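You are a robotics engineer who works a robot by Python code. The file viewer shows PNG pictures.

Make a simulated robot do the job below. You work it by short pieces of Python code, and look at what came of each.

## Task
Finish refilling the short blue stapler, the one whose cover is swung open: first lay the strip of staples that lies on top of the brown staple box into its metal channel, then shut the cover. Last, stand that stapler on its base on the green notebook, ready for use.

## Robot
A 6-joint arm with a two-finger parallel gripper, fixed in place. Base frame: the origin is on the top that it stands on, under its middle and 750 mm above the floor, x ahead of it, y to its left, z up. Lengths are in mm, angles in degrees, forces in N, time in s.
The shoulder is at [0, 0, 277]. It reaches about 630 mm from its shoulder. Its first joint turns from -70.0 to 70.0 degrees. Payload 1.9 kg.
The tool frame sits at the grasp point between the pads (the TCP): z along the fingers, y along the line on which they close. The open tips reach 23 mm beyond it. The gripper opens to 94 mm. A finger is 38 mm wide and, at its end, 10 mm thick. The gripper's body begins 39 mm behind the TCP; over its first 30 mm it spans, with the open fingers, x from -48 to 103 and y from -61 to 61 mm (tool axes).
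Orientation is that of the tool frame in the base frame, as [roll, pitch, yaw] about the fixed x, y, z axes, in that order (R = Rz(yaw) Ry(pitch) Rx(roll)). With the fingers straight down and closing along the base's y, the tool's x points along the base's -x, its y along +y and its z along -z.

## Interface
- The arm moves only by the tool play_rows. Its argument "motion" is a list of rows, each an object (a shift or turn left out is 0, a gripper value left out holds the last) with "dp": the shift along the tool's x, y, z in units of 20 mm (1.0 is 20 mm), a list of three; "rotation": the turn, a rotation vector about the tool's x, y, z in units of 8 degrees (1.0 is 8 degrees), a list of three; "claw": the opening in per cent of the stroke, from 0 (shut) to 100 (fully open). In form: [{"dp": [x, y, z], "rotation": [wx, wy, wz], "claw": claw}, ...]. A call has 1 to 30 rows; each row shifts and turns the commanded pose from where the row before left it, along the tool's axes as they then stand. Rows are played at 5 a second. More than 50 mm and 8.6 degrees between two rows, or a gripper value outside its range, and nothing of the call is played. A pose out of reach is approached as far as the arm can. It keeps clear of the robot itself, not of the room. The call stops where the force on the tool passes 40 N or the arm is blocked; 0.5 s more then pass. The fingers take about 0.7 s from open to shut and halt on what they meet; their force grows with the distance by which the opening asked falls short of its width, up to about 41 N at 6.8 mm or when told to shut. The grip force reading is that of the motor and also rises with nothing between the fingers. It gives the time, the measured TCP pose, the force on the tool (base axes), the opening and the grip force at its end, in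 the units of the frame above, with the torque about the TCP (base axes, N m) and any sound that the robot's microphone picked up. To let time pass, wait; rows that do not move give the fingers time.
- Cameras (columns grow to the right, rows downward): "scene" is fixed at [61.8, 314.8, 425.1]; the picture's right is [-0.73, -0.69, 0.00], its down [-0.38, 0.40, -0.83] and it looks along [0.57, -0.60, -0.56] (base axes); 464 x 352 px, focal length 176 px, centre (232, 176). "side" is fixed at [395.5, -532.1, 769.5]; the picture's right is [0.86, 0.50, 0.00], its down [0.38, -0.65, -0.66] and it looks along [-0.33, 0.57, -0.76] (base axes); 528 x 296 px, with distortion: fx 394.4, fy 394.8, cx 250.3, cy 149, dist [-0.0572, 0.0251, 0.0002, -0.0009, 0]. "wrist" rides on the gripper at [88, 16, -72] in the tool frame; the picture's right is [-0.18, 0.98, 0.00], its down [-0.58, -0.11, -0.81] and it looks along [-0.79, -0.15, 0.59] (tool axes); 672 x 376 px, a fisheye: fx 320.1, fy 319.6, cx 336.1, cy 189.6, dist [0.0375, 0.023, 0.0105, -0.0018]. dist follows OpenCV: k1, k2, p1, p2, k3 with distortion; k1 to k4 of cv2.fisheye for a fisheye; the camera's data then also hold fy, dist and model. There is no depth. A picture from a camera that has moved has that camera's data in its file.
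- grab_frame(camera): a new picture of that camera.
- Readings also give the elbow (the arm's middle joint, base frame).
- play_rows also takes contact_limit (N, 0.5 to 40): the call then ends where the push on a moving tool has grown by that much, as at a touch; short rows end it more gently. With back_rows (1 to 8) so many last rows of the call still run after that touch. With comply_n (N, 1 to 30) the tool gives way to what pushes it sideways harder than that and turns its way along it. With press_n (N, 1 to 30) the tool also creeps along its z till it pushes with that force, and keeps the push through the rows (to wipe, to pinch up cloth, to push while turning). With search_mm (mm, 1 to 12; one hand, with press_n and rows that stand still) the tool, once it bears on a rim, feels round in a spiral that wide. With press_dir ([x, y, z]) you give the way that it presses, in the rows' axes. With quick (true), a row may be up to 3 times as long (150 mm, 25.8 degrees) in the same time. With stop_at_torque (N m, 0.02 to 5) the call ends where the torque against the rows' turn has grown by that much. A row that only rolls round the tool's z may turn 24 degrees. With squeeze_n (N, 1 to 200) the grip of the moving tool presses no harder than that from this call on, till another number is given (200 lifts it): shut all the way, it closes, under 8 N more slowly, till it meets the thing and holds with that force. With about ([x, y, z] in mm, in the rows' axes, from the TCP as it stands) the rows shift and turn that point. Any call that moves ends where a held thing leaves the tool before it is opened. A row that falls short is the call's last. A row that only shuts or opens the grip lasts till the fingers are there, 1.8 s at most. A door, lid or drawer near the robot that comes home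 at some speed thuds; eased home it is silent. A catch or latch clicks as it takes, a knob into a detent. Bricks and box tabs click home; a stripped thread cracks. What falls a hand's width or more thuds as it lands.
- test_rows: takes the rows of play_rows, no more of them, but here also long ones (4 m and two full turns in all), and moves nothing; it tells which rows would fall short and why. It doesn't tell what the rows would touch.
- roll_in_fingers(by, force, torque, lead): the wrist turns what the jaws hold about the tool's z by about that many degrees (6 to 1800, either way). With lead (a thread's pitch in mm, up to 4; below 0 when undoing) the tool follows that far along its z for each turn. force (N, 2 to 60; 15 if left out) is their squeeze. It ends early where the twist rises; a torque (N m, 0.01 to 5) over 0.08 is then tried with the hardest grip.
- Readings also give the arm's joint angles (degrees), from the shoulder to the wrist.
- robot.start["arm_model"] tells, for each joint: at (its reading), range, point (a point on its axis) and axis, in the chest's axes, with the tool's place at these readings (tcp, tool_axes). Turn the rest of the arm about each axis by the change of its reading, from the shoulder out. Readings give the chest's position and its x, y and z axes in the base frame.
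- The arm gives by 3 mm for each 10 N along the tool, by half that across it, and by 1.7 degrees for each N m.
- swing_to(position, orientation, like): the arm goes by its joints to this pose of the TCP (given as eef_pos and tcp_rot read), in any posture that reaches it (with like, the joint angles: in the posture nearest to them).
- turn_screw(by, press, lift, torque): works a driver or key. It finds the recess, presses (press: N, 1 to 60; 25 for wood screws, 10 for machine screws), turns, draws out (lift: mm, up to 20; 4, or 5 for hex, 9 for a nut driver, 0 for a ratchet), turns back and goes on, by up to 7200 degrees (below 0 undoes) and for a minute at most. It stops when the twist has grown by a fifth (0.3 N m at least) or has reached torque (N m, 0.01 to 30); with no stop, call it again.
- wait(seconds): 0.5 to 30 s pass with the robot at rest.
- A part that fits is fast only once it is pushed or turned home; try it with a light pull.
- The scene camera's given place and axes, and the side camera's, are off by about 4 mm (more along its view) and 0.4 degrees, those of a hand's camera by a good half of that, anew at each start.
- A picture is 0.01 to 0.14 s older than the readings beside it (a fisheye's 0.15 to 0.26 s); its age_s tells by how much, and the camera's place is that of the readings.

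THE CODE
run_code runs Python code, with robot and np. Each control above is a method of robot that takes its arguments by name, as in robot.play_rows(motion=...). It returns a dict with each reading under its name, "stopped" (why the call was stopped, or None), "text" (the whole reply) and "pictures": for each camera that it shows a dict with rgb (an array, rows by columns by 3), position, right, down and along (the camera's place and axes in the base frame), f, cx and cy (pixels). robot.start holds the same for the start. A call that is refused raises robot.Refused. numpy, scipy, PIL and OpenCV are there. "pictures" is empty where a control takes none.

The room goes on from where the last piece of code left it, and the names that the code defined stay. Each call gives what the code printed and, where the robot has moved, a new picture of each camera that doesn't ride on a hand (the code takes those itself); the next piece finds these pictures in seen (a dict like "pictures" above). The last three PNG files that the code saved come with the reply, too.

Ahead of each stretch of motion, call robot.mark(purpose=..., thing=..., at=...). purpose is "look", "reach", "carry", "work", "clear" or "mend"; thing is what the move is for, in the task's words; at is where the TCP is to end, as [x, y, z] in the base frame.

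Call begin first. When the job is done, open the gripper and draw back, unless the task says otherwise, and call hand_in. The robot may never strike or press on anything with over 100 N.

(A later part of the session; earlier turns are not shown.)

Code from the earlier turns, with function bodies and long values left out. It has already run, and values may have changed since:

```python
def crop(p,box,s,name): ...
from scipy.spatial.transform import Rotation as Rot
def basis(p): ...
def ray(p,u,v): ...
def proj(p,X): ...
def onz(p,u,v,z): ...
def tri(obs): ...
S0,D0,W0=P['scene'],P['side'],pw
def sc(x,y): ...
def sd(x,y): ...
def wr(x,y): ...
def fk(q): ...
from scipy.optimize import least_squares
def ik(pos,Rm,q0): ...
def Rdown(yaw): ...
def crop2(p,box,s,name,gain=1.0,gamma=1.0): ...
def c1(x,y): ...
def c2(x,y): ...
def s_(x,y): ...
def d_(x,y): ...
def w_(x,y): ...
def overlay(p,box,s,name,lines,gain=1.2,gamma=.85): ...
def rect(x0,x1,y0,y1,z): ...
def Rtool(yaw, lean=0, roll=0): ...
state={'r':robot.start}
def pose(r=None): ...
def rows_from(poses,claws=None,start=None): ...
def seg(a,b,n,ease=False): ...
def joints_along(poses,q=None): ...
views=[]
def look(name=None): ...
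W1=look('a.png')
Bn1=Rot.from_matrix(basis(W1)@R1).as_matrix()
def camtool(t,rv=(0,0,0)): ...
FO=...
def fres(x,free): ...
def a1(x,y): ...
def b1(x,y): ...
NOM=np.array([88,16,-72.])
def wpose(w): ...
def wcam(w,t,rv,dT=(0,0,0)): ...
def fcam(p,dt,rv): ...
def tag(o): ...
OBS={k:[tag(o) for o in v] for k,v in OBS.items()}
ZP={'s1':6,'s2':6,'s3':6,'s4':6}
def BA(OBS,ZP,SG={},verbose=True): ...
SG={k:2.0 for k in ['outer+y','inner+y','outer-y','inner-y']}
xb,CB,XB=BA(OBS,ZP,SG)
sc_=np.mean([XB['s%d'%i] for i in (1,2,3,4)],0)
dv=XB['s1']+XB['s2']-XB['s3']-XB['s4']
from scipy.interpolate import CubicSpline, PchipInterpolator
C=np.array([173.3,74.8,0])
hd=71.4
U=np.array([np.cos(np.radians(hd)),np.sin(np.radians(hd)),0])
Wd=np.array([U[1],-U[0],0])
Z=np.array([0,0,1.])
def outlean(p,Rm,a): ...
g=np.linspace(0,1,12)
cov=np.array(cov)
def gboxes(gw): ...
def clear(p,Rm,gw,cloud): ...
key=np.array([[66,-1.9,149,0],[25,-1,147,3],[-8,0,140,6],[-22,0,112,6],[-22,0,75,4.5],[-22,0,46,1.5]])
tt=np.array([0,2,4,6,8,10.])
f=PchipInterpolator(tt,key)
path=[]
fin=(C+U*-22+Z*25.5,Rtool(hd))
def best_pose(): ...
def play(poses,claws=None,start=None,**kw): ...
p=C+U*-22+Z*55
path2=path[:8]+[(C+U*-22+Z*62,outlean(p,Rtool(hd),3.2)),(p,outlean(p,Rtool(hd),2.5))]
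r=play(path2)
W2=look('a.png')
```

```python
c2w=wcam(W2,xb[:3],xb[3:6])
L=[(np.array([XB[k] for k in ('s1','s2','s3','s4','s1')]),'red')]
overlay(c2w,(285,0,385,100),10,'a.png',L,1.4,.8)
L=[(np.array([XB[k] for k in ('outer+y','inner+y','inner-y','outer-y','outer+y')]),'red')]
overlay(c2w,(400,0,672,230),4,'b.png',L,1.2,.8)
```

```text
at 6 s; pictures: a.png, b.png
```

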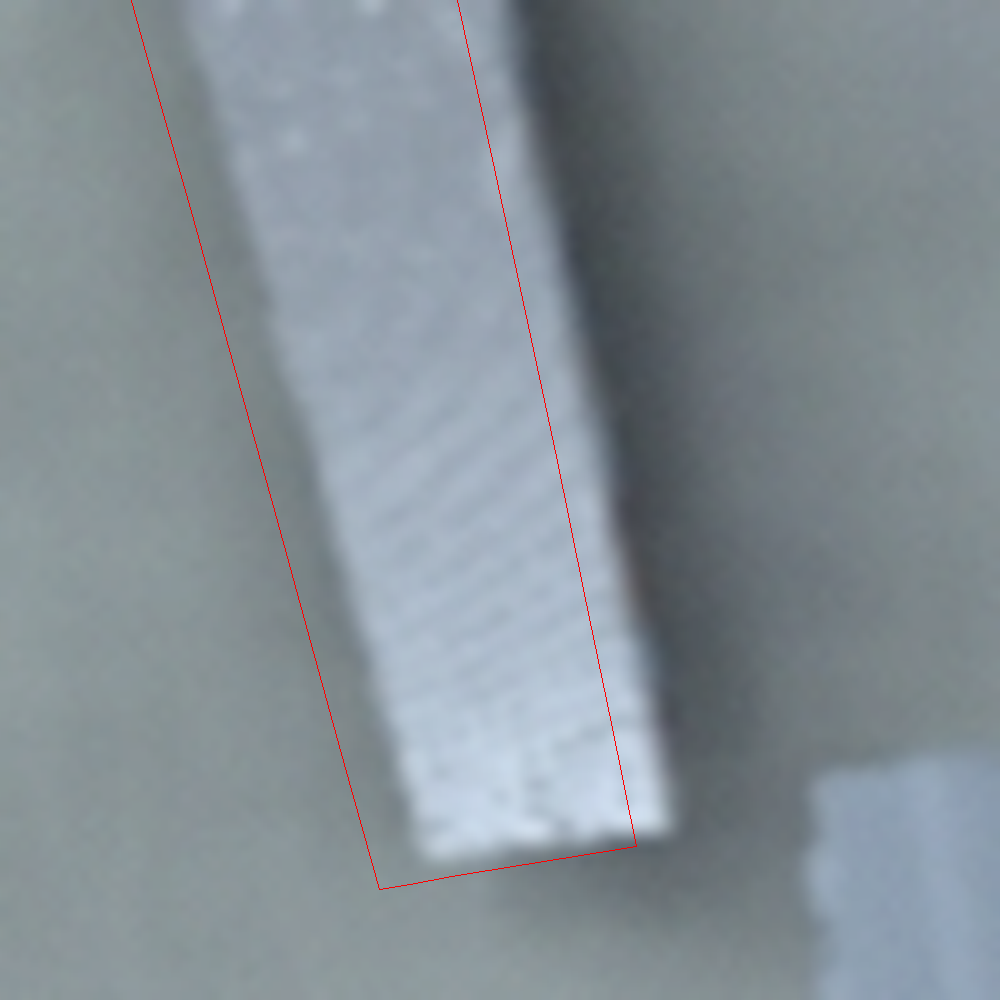

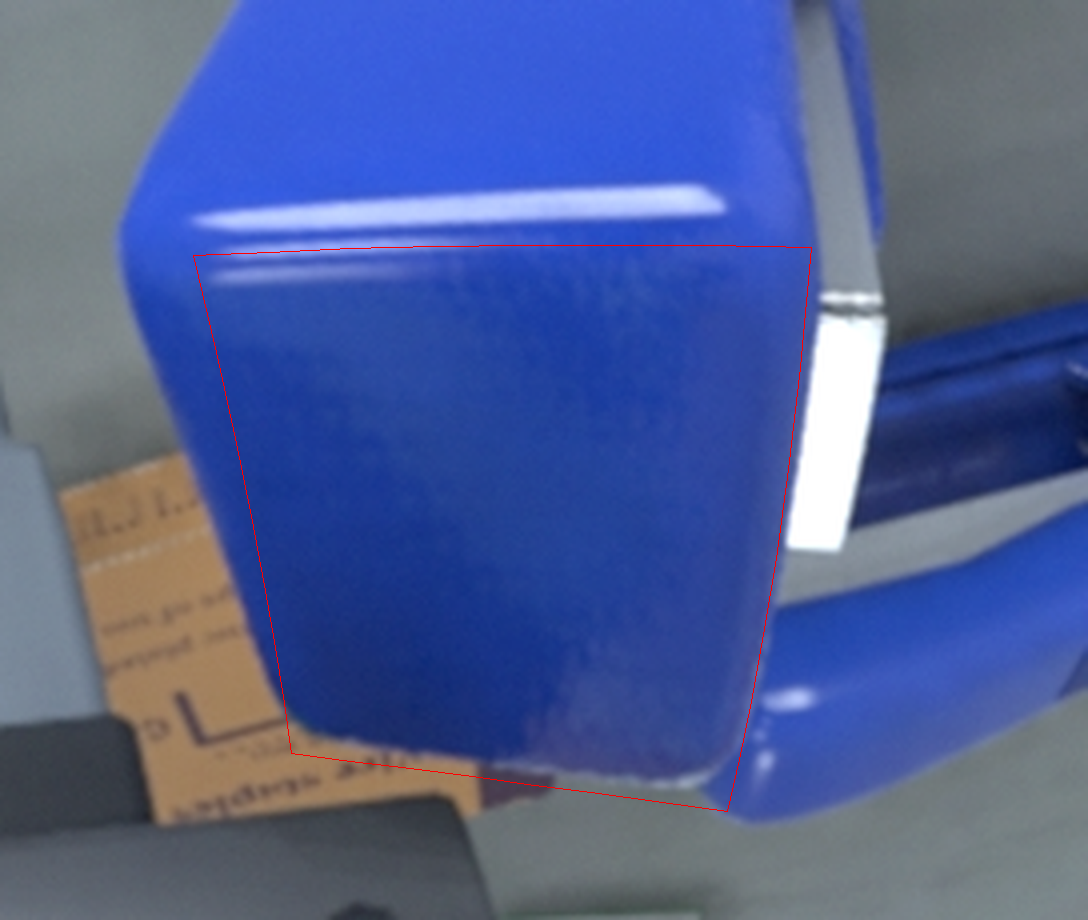

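```python
def a2(x,y): return (c2w,285+x/10-.5,y/10-.5)
q=[onz(*a2(*a),6) for a in [(185,10),(418,858),(508,10),(674,832)]]
for X in q: print(X,round((X-C)@U,2),round((X-C)@Wd,2))
e0=(q[1]+q[3])/2; e1=(q[0]+q[2])/2
dl=(q[0]-q[1])+(q[2]-q[3]); hd2=np.degrees(np.arctan2(dl[1],dl[0])); print(e0,hd2)
Tw,Rw=wpose(W2)
U2=np.array([np.cos(np.radians(hd2)),np.sin(np.radians(hd2)),0])
goal=e0+U2*2.5; goal[2]=26.0; print(goal)
# move relative to the camera-derived pose in x,y; z from the mean of three readings
start=(np.array([Tw[0],Tw[1],55.8]),best_pose()[1])
path=seg(start,(goal,Rtool(hd2)),5,True)
for p,Rm in path: print(p,clear(p,Rm,28,cov))
joints_along(path)
robot.mark(purpose='reach',thing='strip of staples',at=[float(a) for a in goal])
r=play(path,[30,27,24,22,22],start=start,contact_limit=4)
W3=look('a.png')
print(wpose(W3)[0], fk(r['joint angles'])[0])
```

```text
[175.47  94.48   6.  ] 19.34 -4.22
[161.98  53.62   6.  ] -23.68 -3.97
[186.32  88.35   6.  ] 16.99 8.02
[173.29  49.42   6.  ] -24.06 8.09
[167.64  51.52   6.  ] 71.61374487385673
[168.42  53.89  26.  ]
[167.02  53.81  51.27] {'fing': 15.5, 'rail': 9.6, 'green': 10.9, 'aux': 62.1, 'cam': 10.2, 'arm': 35.0}
[167.39  53.83  44.6 ] {'fing': 16.9, 'rail': 9.5, 'green': 7.7, 'aux': 62.0, 'cam': 7.9, 'arm': 29.5}
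[167.8   53.85  37.2 ] {'fing': 19.9, 'rail': 9.6, 'green': 4.6, 'aux': 62.0, 'cam': 6.9, 'arm': 23.8}
[168.17  53.88  30.53] {'fing': 22.9, 'rail': 10.1, 'green': 4.7, 'aux': 62.1, 'cam': 6.3, 'arm': 18.7}
[168.42  53.89  26.  ] {'fing': 24.8, 'rail': 11.3, 'green': 4.9, 'aux': 62.4, 'cam': 6.2, 'arm': 15.0}
[167.02  53.81  51.27] [-17.83  51.27   0.   145.23   3.89 -16.52 130.79] 0.0
[167.39  53.83  44.6 ] [-17.81  53.3   -0.   144.96   4.66 -19.2  131.33] 0.0
[167.8   53.85  37.2 ] [-17.79  55.54  -0.   144.53   5.43 -21.94 131.9 ] 0.0
[168.17  53.88  30.53] [-17.78  57.55  -0.   144.12   6.12 -24.44 132.45] 0.0
[168.42  53.89  26.  ] [-17.77  58.95  -0.   143.93   6.69 -26.5  132.9 ] 0.0
clock: 7.9
eef_pos: [167.7, 53.2, 26.7]
tcp_rot: [179.9, 0.0, 71.7]
force: [0.7, -0.3, -0.3]
torque: [-0.03, -0.02, 0.0]
gripper_width: 21.1
grip_force: 0.1
joint angles: [-17.5, 58.9, 0.0, 144.0, 6.9, -26.6, 132.4]
elbow: [223.2, 70.1, 389.7]
joints allow a turn about the tool's z of: [40.0, -110.0]
chest position: [-0.4, -0.3, 276.1]
chest axes: [[1.0, 0.0, 0.0], [0.0, 1.0, 0.0], [0.0, 0.0, 1.0]]
[167.94  53.76  25.17] [168.8   52.92  26.23]
at 8 s; pictures: scene, side, a.png
```

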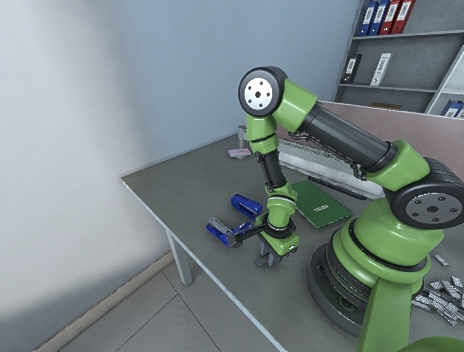

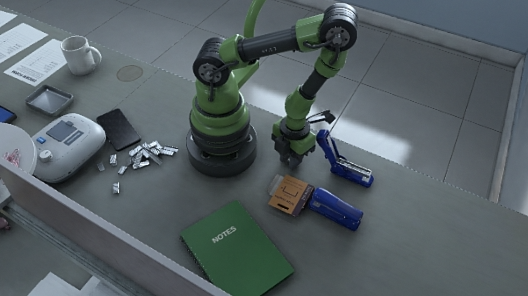

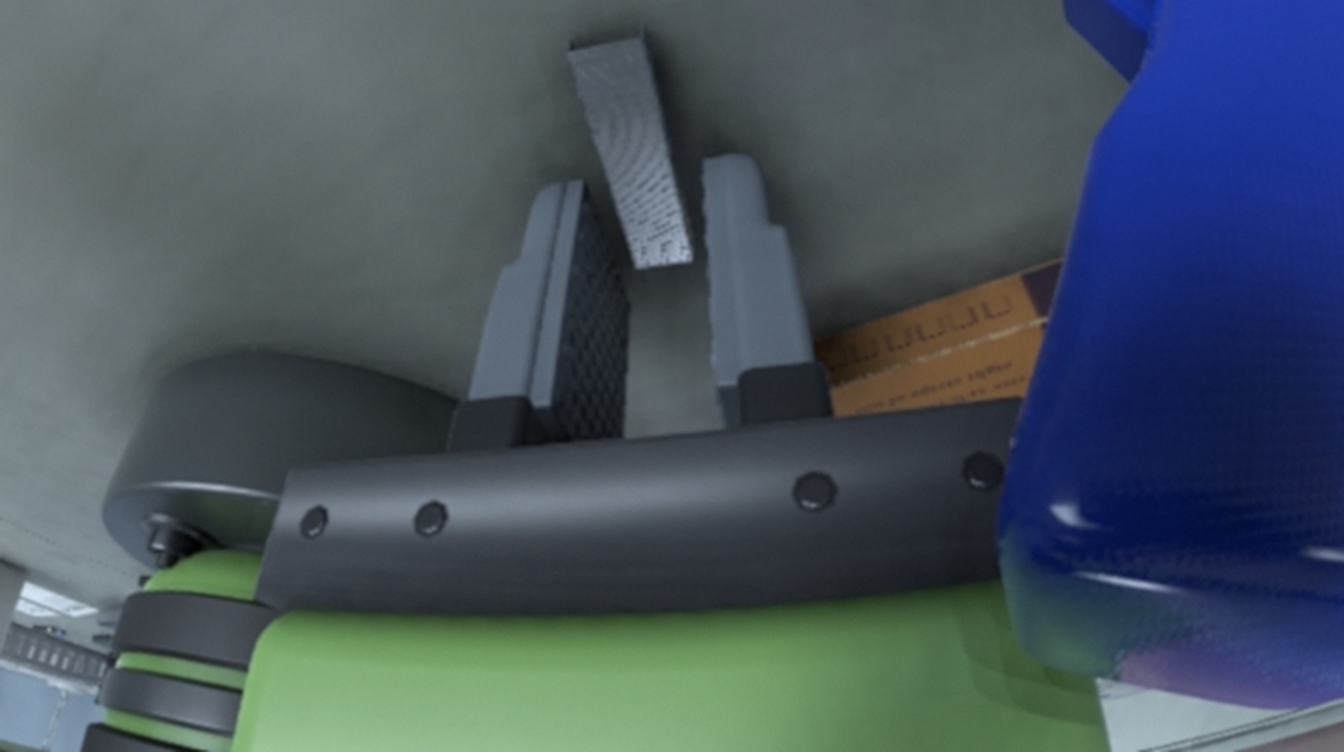

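```python
r=robot.play_rows(motion=[{'dp':[0,0,0.03],'claw':16},{'claw':0},{'claw':0}],squeeze_n=10); state['r']=r; print(r['text'])
W4=look('a.png'); print(wpose(W4)[0], fk(r['joint angles'])[0])
crop2(W4,(255,5,395,165),7,'b.png',1.4,.8)
```

```text
clock: 9.2
eef_pos: [169.3, 54.0, 25.6]
tcp_rot: [179.9, 0.0, 71.6]
force: [-0.9, 0.3, 0.2]
mean force: [0.32, -0.06, 0.45]
torque: [-0.01, 0.02, 0.03]
gripper_width: 12.4
grip_force: 13.5
joint angles: [-17.6, 59.1, 0.0, 143.7, 6.8, -26.4, 132.5]
elbow: [224.7, 73.2, 389.1]
joints allow a turn about the tool's z of: [40.0, -110.0]
chest position: [-0.4, -0.3, 276.1]
chest axes: [[1.0, 0.0, 0.0], [0.0, 1.0, 0.0], [0.0, 0.0, 1.0]]
[168.72  53.87  24.42] [169.19  53.43  25.32]
at 9 s; pictures: scene, side, a.png, b.png
```

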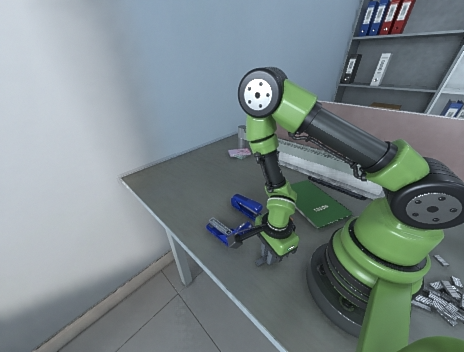

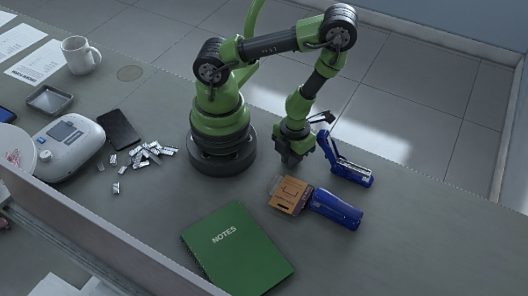

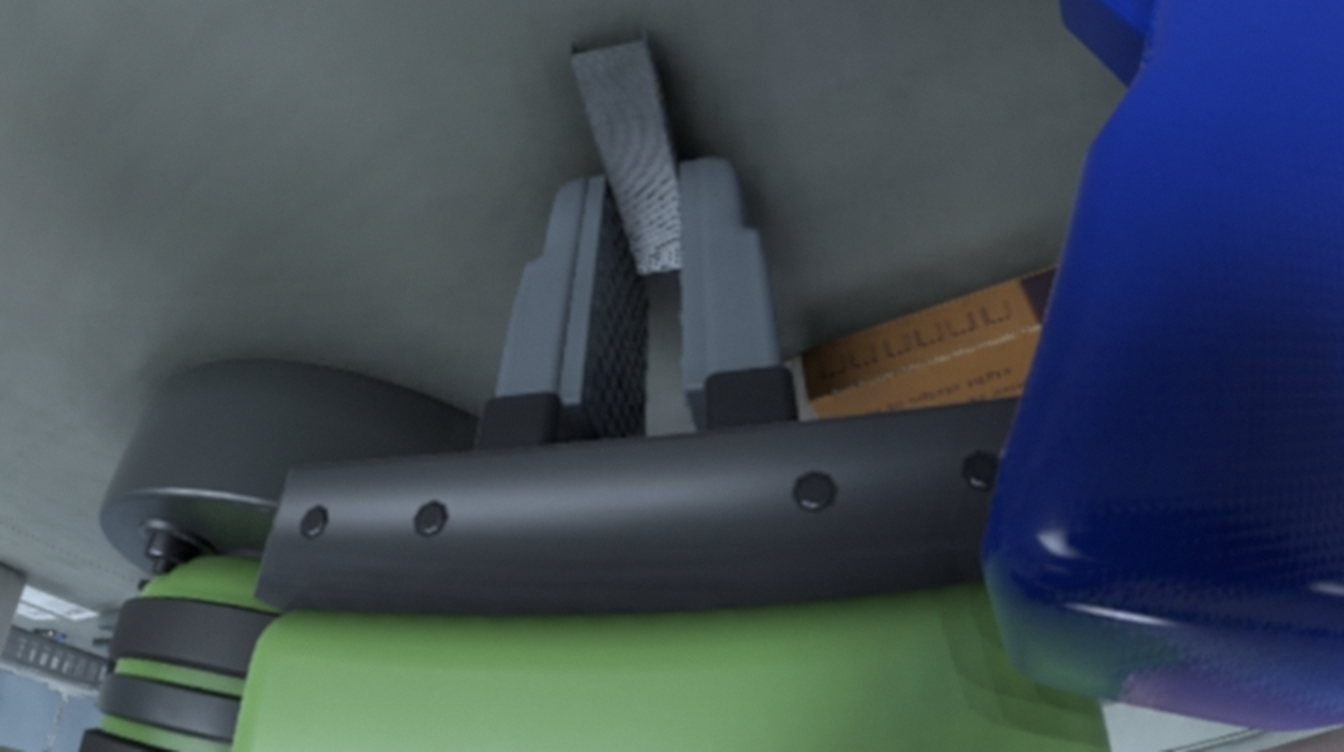

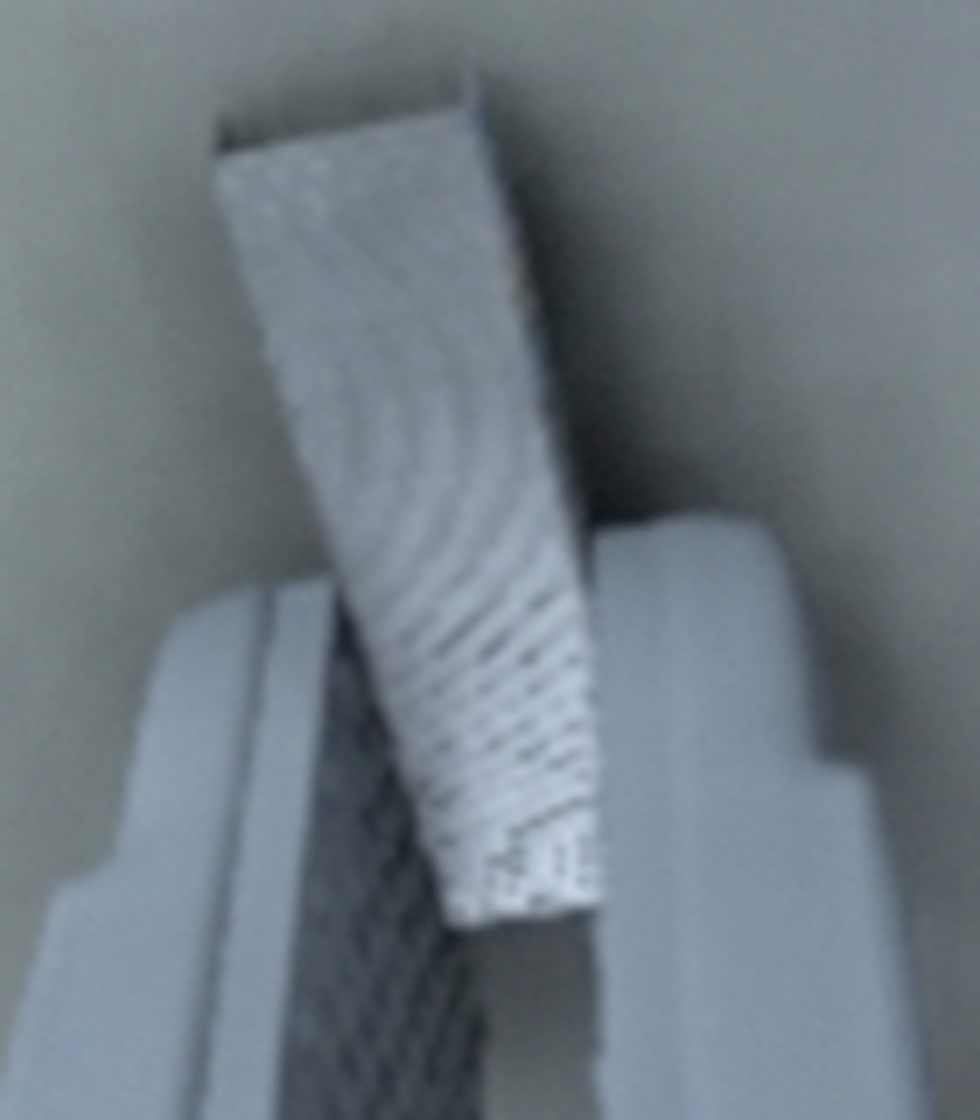

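```python
st=best_pose(); x0,y0,z0=st[0]
key=np.array([[x0,y0,z0,71.6,0],[x0,y0,38,71.6,1.0],[x0,y0,64,71.6,3.3],[x0+1,y0-1,96,73,5],[180,52,124,82,4.5],[215,52,138,112,2.5],[268,56,130,150,1],[320,62,104,181,0]])
tt=np.array([0,1,2,3,4.5,8.5,13.5,18]); f=PchipInterpolator(tt,key)
path=[]
for t in np.arange(1,19):
    x,y,z,yw,a=f(t); p=np.array([x,y,z]); path.append((p,outlean(p,Rtool(yw),a)))
_g=gboxes
def gboxes(gw):
    d=_g(gw); d['strip']=([-4,-7,19],[49,7,26]); return d
joints_along(path)
for p,Rm in path: print(clear(p,Rm,13,cov))
rows=rows_from(path,start=st); print(max(np.linalg.norm(r_['rotation'])*8 for r_ in rows))
print(robot.test_rows(motion=rows)['text'])
```

```text
[169.01  53.93  38.  ] [-17.72  55.24  -0.   144.39   5.41 -21.56 131.59] 0.0
[169.01  53.93  64.  ] [-17.72  47.3   -0.   144.82   2.49 -10.2  128.74] 0.0
[170.01  52.93  96.  ] [-17.32  37.78  -0.   144.67  -0.54   2.93 123.38] 0.0
[175.95  52.16 117.95] [-16.53  31.49  -0.   143.48  -2.78  11.25 115.21] 0.0
[183.82  52.   127.12] [-15.81  29.32  -0.   141.54  -3.87  15.51 106.5 ] 0.0
[192.06  52.   132.28] [-15.17  28.45  -0.   139.55  -4.57  18.23  97.88] 0.0
[200.93  52.   135.88] [-14.53  28.15   0.   137.43  -5.12  20.39  88.98] 0.0
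[210.24  52.   137.76] [-13.91  28.43   0.   135.19  -5.56  22.08  80.14] 0.0
[219.85  52.07 137.89] [-13.34  29.25   0.   132.79  -5.91  23.45  71.6 ] 0.0
[229.98  52.55 137.07] [-12.88  30.42   0.   130.16  -6.25  24.75  63.12] 0.0
[240.55  53.37 135.58] [-12.52  31.81   0.   127.34  -6.59  26.06  54.7 ] 0.0
[251.43  54.4  133.59] [-12.21  33.39   0.   124.35  -6.94  27.37  46.39] 0.0
[262.46  55.48 131.25] [-11.94  35.07   0.   121.25  -7.29  28.72  38.28] 0.0
[273.56  56.52 128.49] [-11.68  36.86   0.   118.05  -7.64  30.06  30.42] 0.0
[284.86  57.7  124.16] [-11.45  38.99   0.   114.73  -7.94  31.17  22.83] 0.0
[296.37  59.01 118.38] [-11.26  41.43   0.   111.21  -8.2   32.16  15.45] 0.0
[308.09  60.46 111.54] [-11.1   44.11   0.   107.48  -8.46  33.15   8.25] 0.0
[320.  62. 104.] [-10.96  46.95   0.   103.48  -8.76  34.28   1.18] 0.0
{'fing': 22.4, 'rail': 9.1, 'green': 4.1, 'aux': 61.4, 'cam': 7.4, 'arm': 24.1, 'strip': 58.5}
{'fing': 17.5, 'rail': 10.2, 'green': 17.4, 'aux': 62.4, 'cam': 17.7, 'arm': 45.2, 'strip': 45.8}
{'fing': 18.9, 'rail': 29.6, 'green': 45.4, 'aux': 76.4, 'cam': 46.4, 'arm': 74.6, 'strip': 29.6}
{'fing': 15.9, 'rail': 49.1, 'green': 67.2, 'aux': 88.8, 'cam': 69.5, 'arm': 97.4, 'strip': 20.2}
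{'fing': 11.6, 'rail': 58.2, 'green': 77.1, 'aux': 91.0, 'cam': 80.5, 'arm': 107.6, 'strip': 18.8}
{'fing': 12.4, 'rail': 64.3, 'green': 83.2, 'aux': 91.0, 'cam': 87.7, 'arm': 113.6, 'strip': 18.1}
{'fing': 12.4, 'rail': 68.7, 'green': 87.7, 'aux': 91.2, 'cam': 93.2, 'arm': 118.0, 'strip': 16.8}
{'fing': 12.4, 'rail': 71.3, 'green': 90.3, 'aux': 91.5, 'cam': 96.5, 'arm': 120.4, 'strip': 16.7}
{'fing': 9.4, 'rail': 72.1, 'green': 91.0, 'aux': 91.7, 'cam': 97.6, 'arm': 121.0, 'strip': 13.6}
{'fing': 8.8, 'rail': 71.8, 'green': 90.7, 'aux': 92.3, 'cam': 97.3, 'arm': 120.6, 'strip': 10.8}
{'fing': 8.2, 'rail': 70.7, 'green': 89.6, 'aux': 93.5, 'cam': 95.7, 'arm': 119.5, 'strip': 6.0}
{'fing': 10.8, 'rail': 69.1, 'green': 87.9, 'aux': 95.4, 'cam': 93.2, 'arm': 117.8, 'strip': 3.9}
{'fing': 16.4, 'rail': 67.8, 'green': 86.0, 'aux': 98.6, 'cam': 89.9, 'arm': 115.6, 'strip': 1.7}
{'fing': 22.2, 'rail': 67.5, 'green': 84.6, 'aux': 102.8, 'cam': 86.1, 'arm': 113.0, 'strip': 0.0}
{'fing': 27.7, 'rail': 67.5, 'green': 83.1, 'aux': 107.4, 'cam': 81.0, 'arm': 108.6, 'strip': 2.3}
{'fing': 32.4, 'rail': 68.4, 'green': 81.8, 'aux': 112.3, 'cam': 74.8, 'arm': 102.8, 'strip': 7.7}
{'fing': 36.6, 'rail': 70.8, 'green': 81.5, 'aux': 116.8, 'cam': 67.8, 'arm': 95.8, 'strip': 11.7}
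{'fing': 40.2, 'rail': 73.9, 'green': 82.2, 'aux': 120.4, 'cam': 60.0, 'arm': 88.0, 'strip': 17.0}
7.807312324599285
every row is in reach
at 9 s; pictures: scene, side
```

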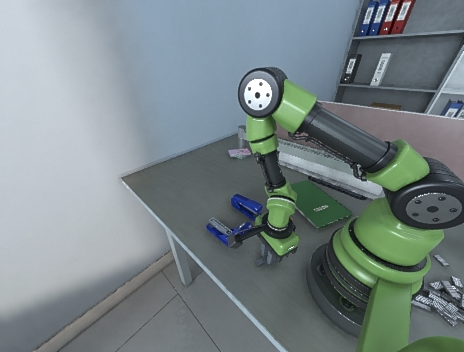

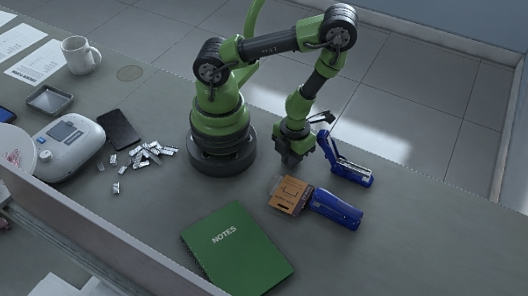

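```python
key=np.array([[x0,y0,z0,71.6,0],[x0-.3,y0-.8,34,71.6,0.6],[x0-.6,y0-2,54,71.6,3.0],[x0,y0-3,86,72,5.2],[180,49,130,82,4.5],[218,47,152,112,2.5],[280,52,146,152,1],[320,62,104,181,0]])
tt=np.array([0,1,2,3,5,9,14,19]); f=PchipInterpolator(tt,key)
path=[]
for t in np.arange(1,20):
    x,y,z,yw,a=f(t); p=np.array([x,y,z]); path.append((p,outlean(p,Rtool(yw),a)))
cl=[min(clear(p,Rm,13,cov).values()) for p,Rm in path]; print(cl)
rows=rows_from(path,start=st); print(max(np.linalg.norm(r_['rotation'])*8 for r_ in rows))
t_=robot.test_rows(motion=rows)['text']; print(t_)
if min(cl[2:])>9 and 'every row' in t_:
    robot.mark(purpose='carry',thing='strip of staples',at=[345,92.5,57])
    r=play(path,start=st)
    W5=look('a.png'); print(wpose(W5)[0], fk(r['joint angles'])[0])
```

```text
[5.2, 9.1, 20.1, 19.3, 17.4, 20.6, 23.3, 24.4, 23.7, 23.7, 21.2, 20.1, 18.6, 17.2, 17.7, 19.7, 20.2, 18.8, 17.0]
8.393299662745502
every row is in reach
clock: 13.5
eef_pos: [318.9, 62.6, 104.0]
tcp_rot: [-179.9, -0.2, -179.1]
force: [0.5, 0.6, 0.2]
torque: [0.03, 0.0, 0.03]
gripper_width: 12.4
grip_force: 13.1
joint angles: [-11.2, 46.7, 0.0, 103.5, -9.1, 34.8, 1.6]
elbow: [198.1, 40.5, 436.8]
joints allow a turn about the tool's z of: [170.0, -170.0]
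chest position: [-0.4, -0.3, 276.1]
chest axes: [[1.0, 0.0, 0.0], [0.0, 1.0, 0.0], [0.0, 0.0, 1.0]]
[318.7   64.21 104.94] [319.12  62.93 105.36]
at 14 s; pictures: scene, side, a.png
```

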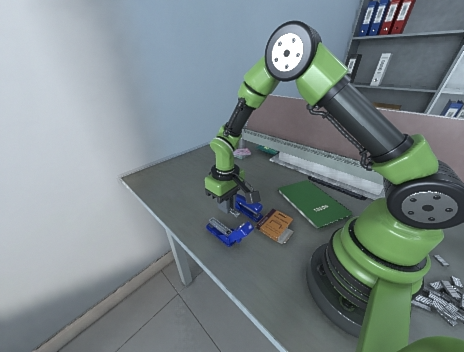

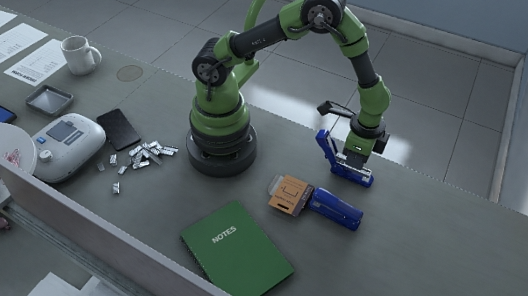

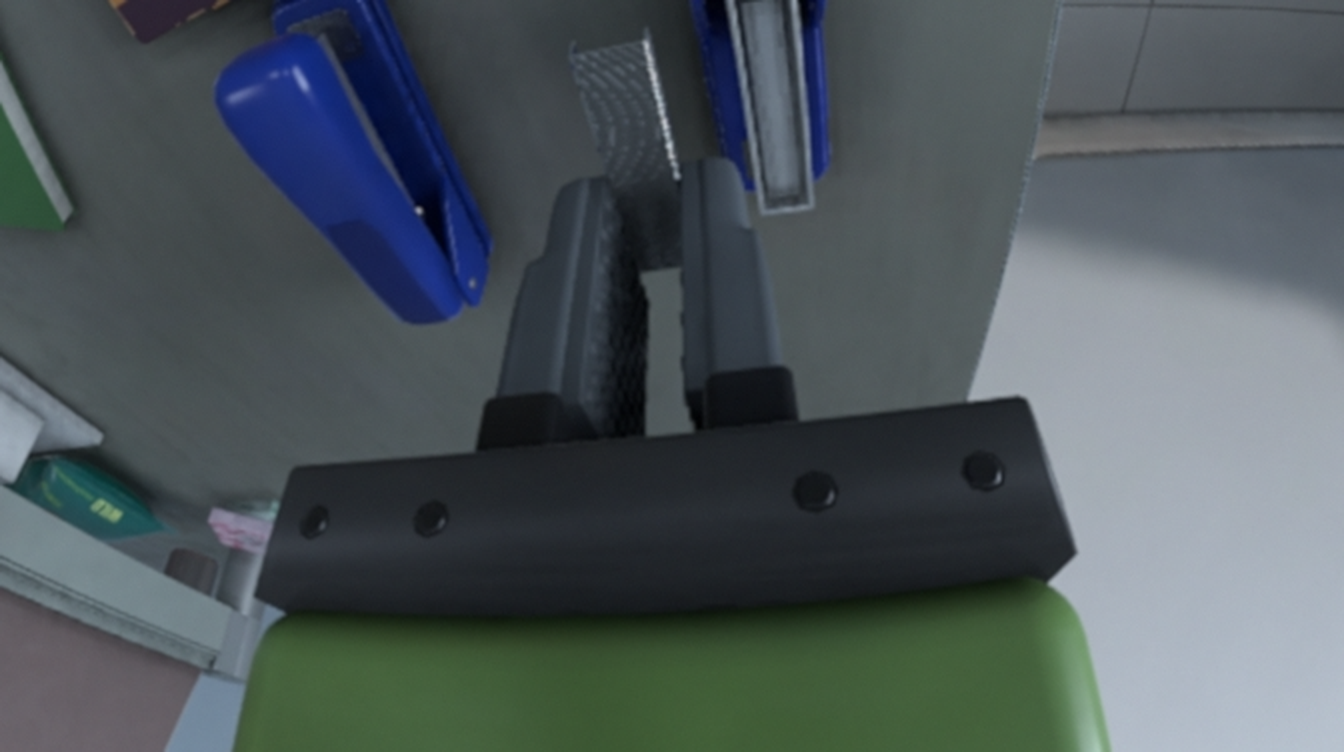

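```python
crop2(W5,(335,0,430,115),10,'a.png',1.5,.8)
crop2(W1,(455,0,595,60),11,'b.png',1.3,.8)
crop2(W5,(270,5,360,145),8,'c.png',1.6,.8)
```

```text
at 14 s; pictures: a.png, b.png, c.png
```

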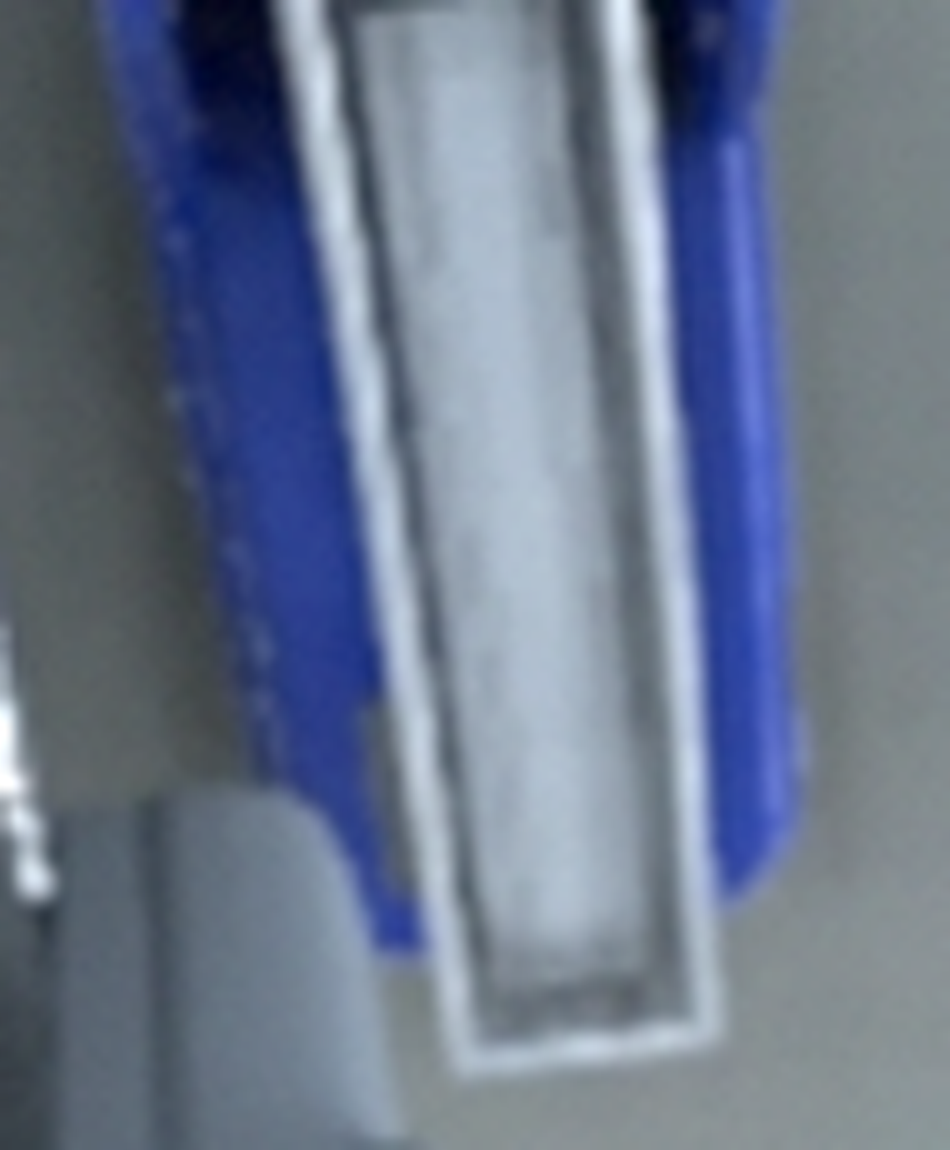

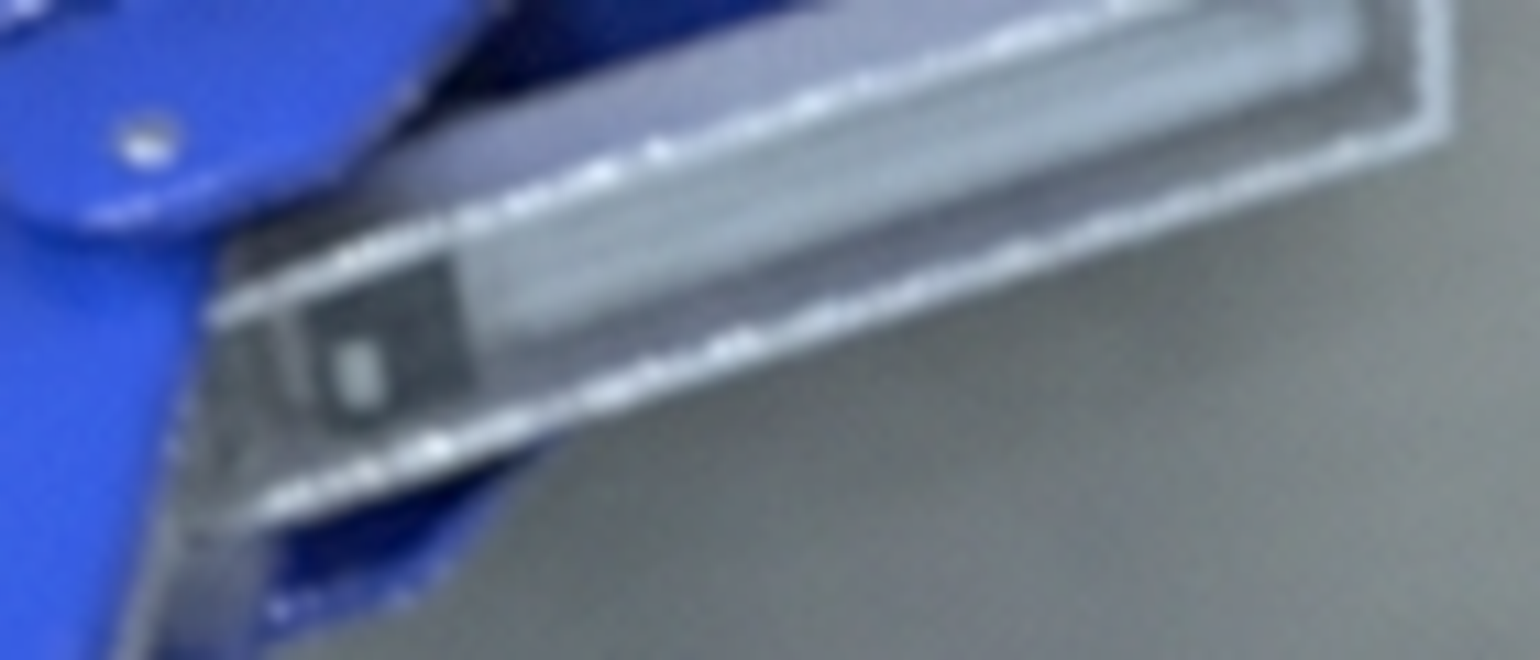

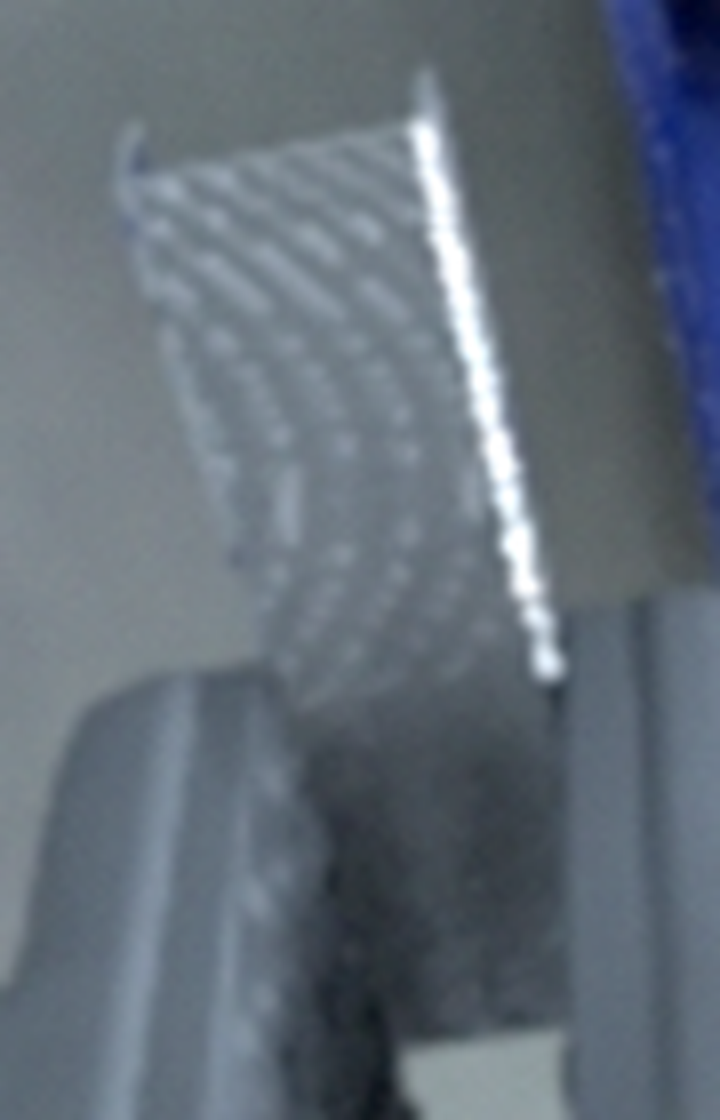

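```python
from scipy.ndimage import map_coordinates, gaussian_filter
def ridge(w,poly,n=20,half=3.0,ch=0):
    g=w['rgb'][...,ch].astype(float); poly=np.array(poly,float)
    d=np.r_[0,np.cumsum(np.linalg.norm(np.diff(poly,axis=0),axis=1))]; out=[]
    for s in np.linspace(.04,.94,n)*d[-1]:
        p=np.array([np.interp(s,d,poly[:,0]),np.interp(s,d,poly[:,1])]); i=min(np.searchsorted(d,s)-1,len(poly)-2)
        t=poly[i+1]-poly[i]; t/=np.linalg.norm(t); nn=np.array([-t[1],t[0]]); k=np.linspace(-half,half,61)
        v=np.mean([map_coordinates(g,[(p+t*a)[1]+k*nn[1],(p+t*a)[0]+k*nn[0]],order=3,mode='nearest') for a in (-1.5,0,1.5)],0)
        b=max(v[0],v[-1]); ww=np.clip(v-(b+.3*(v.max()-b)),0,None)
        if ww.sum()>0: out.append(p+nn*(ww@k)/ww.sum())
    return np.array(out)
def px(org,s,L): return [(org[0]+x/s-.5,org[1]+y/s-.5) for x,y in L]
LN=[(5,-1,ridge(W5,px((335,0),10,[(298,10),(350,300),(400,650),(460,1060)]))),(5,1,ridge(W5,px((335,0),10,[(618,10),(652,300),(682,650),(705,1032)]))),
    (1,-1,ridge(W1,px((455,0),11,[(280,505),(435,447),(735,345),(1020,255),(1432,128)]))),(1,1,ridge(W1,px((455,0),11,[(230,308),(350,255),(600,177),(810,103),(1080,20)])))]
print([v is w for v,w in zip(views,[W0,W1,W2,W3,W4,W5])])
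OBS2=dict(OBS)
OBS2['front-y']=OBS['front-y'][:3]+[(1,)+px((455,0),11,[(1432,128)])[0],(5,)+px((335,0),10,[(462,1062)])[0]]
OBS2['front+y']=OBS['front+y']+[(5,)+px((335,0),10,[(705,1035)])[0]]
OBS2['pin2']=OBS['pin2']+[(5,472/2-.5,283/2-.5)]
OBS2['bc2']=OBS['bc2']+[(5,143/2-.5,43/2-.5)]
OBS2['nb1']=OBS['nb1']+[(5,62/2-.5,228/2-.5)]
OBS2['s4']=OBS['s4']+[(2,)+px((285,0),10,[(418,858)])[0],(4,)+px((255,5),7,[(447,928)])[0]]
OBS2['s3']=OBS['s3']+[(2,)+px((285,0),10,[(674,832)])[0]]
OBS2['s1']=OBS['s1']+[(4,)+px((255,5),7,[(214,158)])[0]]
OBS2['s2']=OBS['s2']+[(4,)+px((255,5),7,[(472,103)])[0]]
FO+= [((1,-6.2),px((255,5),7,[(335,580)])[0]),((1,6.2),px((255,5),7,[(592,532)])[0])]
xb,CB,XB=BA(OBS2,ZP,SG)
def chan_axes(m):
    ps,th=np.radians(m[3:5]); ex=np.array([np.cos(ps)*np.cos(th),np.sin(ps)*np.cos(th),np.sin(th)]); ey=np.array([-np.sin(ps),np.cos(ps),0]); return ex,ey,np.cross(ex,ey)
def line_res(cam,A,d,uvs):
    out=[]
    for u,v in uvs:
        o,r_=ray(cam,u,v); n=np.cross(d,r_); n/=np.linalg.norm(n); out.append((A-o)@n)
    return out
def cres(m):
    ex,ey,ez=chan_axes(m); res=[]
    for c,sg,uv in LN: res+=line_res(CB[c],m[:3]+sg*m[5]*ey,ex,uv)
    res=list(np.array(res)/.2)
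    res+=list((m[:3]-(XB['front-y']+XB['front+y'])/2)/.5)
    return res
s=least_squares(cres,[355,92.6,34,1,0,8]); m=s.x; print('channel',m,np.std(s.fun[:-3])*.2)
```

```text
[True, True, True, True, True, True]
cost 65.91596394792111 mount [ 85.99  17.92 -76.69   0.05  -0.15  -0.06  -0.71   0.15   0.86] 
scene [-0.63  0.67  1.52 -0.2  -0.1  -0.01] side [ 0.8   0.59 -1.55  0.22  0.    0.2 ] dT [ 0.29 -0.35  0.02  2.35  0.78 -0.9  -0.08 -0.23  0.19 -0.   -0.   -0.
 -0.21  0.81 -0.23 -1.78 -0.78  3.85]
s1 [177.57  99.7    5.84] [0.7, 0.3, 1.1, 0.1]
s2 [188.92  96.16   5.9 ] [0.4, 0.7, 0.6, 0.0]
s3 [173.19  48.78   6.01] [0.3, 0.3, 0.4, 0.2]
s4 [161.69  52.85   6.2 ] [0.6, 0.2, 0.6, 0.4, 0.2]
outer+y [217.15 104.14  92.77] [0.5, 1.2, 3.0, 1.5]
inner+y [233.09 105.21 101.82] [1.1, 0.1, 0.5, 0.5]
outer-y [214.67  76.34  94.26] [0.5, 0.2, 0.3]
inner-y [233.39  75.84 102.66] [0.6, 1.2, 1.5, 0.4]
pin+y [276.13 107.94  27.86] [0.1, 0.1, 0.0]
pusher [282.68  94.76  38.59] [0.3, 0.7, 0.4]
front-y [355.45  86.    35.53] [0.7, 0.9, 0.7, 0.6, 2.6]
front+y [357.31 101.6   31.25] [0.7, 0.6, 1.6, 0.6]
pin2 [368.8  -13.7   32.45] [0.2, 0.4, 0.1]
slotA [229.41 -80.33  16.15] [0.9, 1.2, 0.4, 1.3]
slotB [203.77 -81.2   14.8 ] [0.5, 0.3, 0.2]
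bc1 [185.53 -90.9   15.25] [0.4, 0.1, 0.2]
bc2 [255.23 -89.8   14.65] [0.3, 0.5, 0.5, 1.1, 4.2]
nb1 [ 307.48 -202.46   11.33] [0.8, 0.7, 2.6, 1.9]
nb2 [ 120.03 -115.42   11.64] [0.0, 0.0]
channel [356.28  93.7   36.46   1.64   1.97   7.35] 0.08681944491242291
at 14 s; pictures: none, as the robot has not moved
```

```python
def wcam2(w,t,rv,dT,dR):
    T,Rt=wpose(w); Rt=Rot.from_rotvec(np.radians(dR)).as_matrix()@Rt
    c=camtool(t,rv); B=basis(c)@Rt.T
    c.update(position=T+np.array(dT)+Rt@np.array(t),right=B[0],down=B[1],along=B[2],rgb=w['rgb']); return c
def rays(cam,uvs): return np.array([ray(cam,u,v)[1] for u,v in uvs])
def BA2(OBS,LN,CF,ZP,SG={},sT=.6,sR=.12,m0=(356,93,34,1,0,7.4)):
    keys=list(OBS); nv=len(views); n0=27+6*nv
    ident=camtool((0,0,0)); ident.update(right=np.array([1.,0,0]),down=np.array([0,1.,0]),along=np.array([0,0,1.]))
    LR=[rays(ident,uv) for c,sg,uv in LN]
    def cams(x):
        C={'scene':fcam(S0,x[9:12],x[12:15]),'side':fcam(D0,x[15:18],x[18:21])}
        for i,w in enumerate(views): C[i]=wcam2(w,x[:3],x[3:6],x[27+6*i:30+6*i],x[30+6*i:33+6*i])
        return C
    x0=np.r_[85.5,17.8,-75.5,np.zeros(18),m0,np.zeros(6*nv)]; C=cams(x0)
    x0=np.r_[x0,np.concatenate([tri([(C[c],u,v) for c,u,v in OBS[k]])[0] for k in keys])]
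    def f(x):
        C=cams(x); pv=x[27:n0].reshape(-1,6)
        res=[fres(x[:9],(1,1.0,.5)),x[9:12]/3.5,x[12:15]/.4,x[15:18]/3.5,x[18:21]/.4,(pv[:,:3]/sT).ravel(),(pv[:,3:]/sR).ravel()]
        for j,k in enumerate(keys):
            X=x[n0+3*j:n0+3*j+3]
            for c,u,v in OBS[k]: res.append((proj(C[c],X)[0]-[u,v])/SG.get(k,.6))
            if k in ZP: res.append([(X[2]-ZP[k])/.3])
        m=x[21:27]; ex,ey,ez=chan_axes(m)
        for (c,sg,uv),rr in zip(LN,LR):
            r_=rr@basis(C[c]); n=np.cross(ex,r_); n/=np.linalg.norm(n,axis=1)[:,None]
            res.append(n@(m[:3]+sg*m[5]*ey-C[c]['position'])/.25)
        for c,sg,uv,sig in CF: res.append((proj(C[c],m[:3]+sg*m[5]*ey)[0]-uv)/sig)
        return np.concatenate(res)
    s=least_squares(f,x0,loss='soft_l1',max_nfev=25); x=s.x; C=cams(x); X={k:x[n0+3*j:n0+3*j+3] for j,k in enumerate(keys)}
    m=x[21:27]; ex,ey,ez=chan_axes(m)
    print('cost',s.cost,'mount',x[:9],'\nscene',x[9:15],'side',x[15:21],'\n',x[27:n0].reshape(-1,6),'\nchannel',m)
    for k in keys: print(k,X[k],[round(float(np.linalg.norm(proj(C[c],X[k])[0]-[u,v])),1) for c,u,v in OBS[k]])
    for c,sg,uv,sig in CF: print(c,sg,proj(C[c],m[:3]+sg*m[5]*ey)[0]-uv)
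    return x,C,X,m
O3={k:v for k,v in OBS2.items() if k not in('front-y','front+y')}; O3['bc2']=OBS['bc2']; O3['nb1']=OBS['nb1']
CF=[(c,-1,np.array([u,v]),.5 if c in(1,5) else 1.5) for c,u,v in OBS2['front-y']]+[(c,1,np.array([u,v]),.5 if c in(1,5) else 1.5) for c,u,v in OBS2['front+y']]
xb,CB,XB,m=BA2(O3,LN,CF,ZP,SG)
```

```text
cost 41.55855204531416 mount [ 84.79  17.59 -75.58  -0.12  -0.18  -0.09  -0.95   0.49   0.58] 
scene [ 0.21  0.55  1.46 -0.08 -0.23 -0.23] side [-0.83  1.58 -1.25  0.21 -0.05 -0.06] 
 [[-0.15 -0.37 -0.01 -0.02  0.07 -0.02]
 [ 0.76  0.35 -1.27  0.02 -0.04  0.38]
 [-0.51  0.11  0.1   0.    0.02  0.  ]
 [-0.    0.   -0.    0.   -0.   -0.  ]
 [-0.74  1.26 -0.09  0.01  0.    0.03]
 [ 0.32 -0.33  1.07  0.01 -0.02 -0.02]] 
channel [353.32  93.71  35.25   1.7    1.97   7.24]
s1 [176.97  99.73   5.97] [1.0, 0.2, 0.7, 0.2]
s2 [188.15  96.23   5.98] [0.2, 0.6, 0.3, 0.1]
s3 [172.74  49.31   6.02] [0.2, 0.5, 0.6, 0.2]
s4 [161.31  53.33   6.09] [0.8, 0.6, 0.6, 0.3, 0.1]
outer+y [216.05 106.74  95.36] [0.5, 0.8, 3.0, 1.5]
inner+y [231.58 107.36 103.59] [1.0, 1.1, 0.7, 0.4]
outer-y [213.71  78.57  95.96] [0.5, 1.0, 0.2]
inner-y [232.02  78.81 104.46] [0.4, 1.4, 1.8, 0.6]
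pin+y [272.91 111.9   34.3 ] [0.3, 0.2, 0.1]
pusher [279.04  99.68  45.38] [0.5, 0.6, 0.4]
pin2 [365.28  -8.95  35.13] [0.6, 0.7, 0.1]
slotA [228.68 -78.75  15.85] [0.7, 1.0, 0.3, 0.7]
slotB [202.82 -79.66  14.83] [0.5, 0.1, 0.2]
bc1 [184.64 -89.29  15.36] [0.5, 0.4, 0.4]
bc2 [253.56 -88.02  13.87] [0.0, 0.4, 0.3, 0.4]
nb1 [ 303.06 -201.31    8.9 ] [0.0, 0.4, 0.3]
nb2 [ 118.56 -113.51   11.71] [0.1, 0.1]
scene -1 [0.85 0.08]
side -1 [-1.15 -0.78]
0 -1 [-0.34 -0.91]
1 -1 [ 0.01 -0.05]
5 -1 [-0.    0.38]
scene 1 [0.85 0.26]
side 1 [-1.43 -0.81]
0 1 [-3.03 -1.11]
5 1 [ 0.37 -0.11]
at 14 s; pictures: none, as the robot has not moved
```

```python
ct=camtool(xb[:3],xb[3:6])
ST=[onz(ct,*uv,19.2) for uv in px((255,5),7,[(214,158),(472,103),(447,928)])]; print(ST)
print('pusher edge',onz(CB[5],*px((335,0),10,[(400,10)])[0],28),onz(CB[1],*px((455,0),11,[(468,318)])[0],33))
ex,ey,ez=chan_axes(m)
Rc=np.stack([-ex,ey,-ez],1)
goal=m[:3]-ex*9.0+ez*(25.2+4.5); print(goal,Rot.from_matrix(Rc).as_euler('xyz',degrees=True),clear(goal,Rc,13,cov))
st=best_pose(); print(st[0])
mid=(goal+[-3,-3,14],Rc)
path=seg(st,mid,3)+seg(mid,(goal,Rc),3,True)
r=play(path,start=st)
W6=look('a.png'); print(wpose(W6)[0], fk(r['joint angles'])[0])
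crop2(W6,(265,0,385,110),10,'b.png',1.4,.8)
```

```text
[array([44.79, -5.65, 19.2 ]), array([44.99,  6.11, 19.2 ]), array([-4.8 , -6.09, 19.2 ])]
pusher edge [292.58  89.21  28.  ] [289.73  92.77  33.  ]
[343.31  93.42  64.62] [ 180.      1.97 -178.3 ] {'fing': 42.8, 'rail': 67.5, 'green': 74.4, 'aux': 114.3, 'cam': 17.0, 'arm': 47.1, 'strip': 13.1}
[318.8   63.41 104.47]
clock: 15.3
eef_pos: [345.3, 92.7, 64.4]
tcp_rot: [-180.0, 2.2, -178.2]
force: [0.2, 0.4, 0.6]
torque: [0.01, -0.01, -0.02]
gripper_width: 12.4
grip_force: 13.4
joint angles: [-15.3, 57.3, 0.0, 93.0, -9.2, 31.9, 6.3]
elbow: [219.5, 60.4, 395.5]
joints allow a turn about the tool's z of: [160.0, -180.0]
chest position: [-0.4, -0.3, 276.1]
chest axes: [[1.0, 0.0, 0.0], [0.0, 1.0, 0.0], [0.0, 0.0, 1.0]]
[343.77  94.39  63.46] [345.39  93.03  65.  ]
at 15 s; pictures: scene, side, a.png, b.png
```

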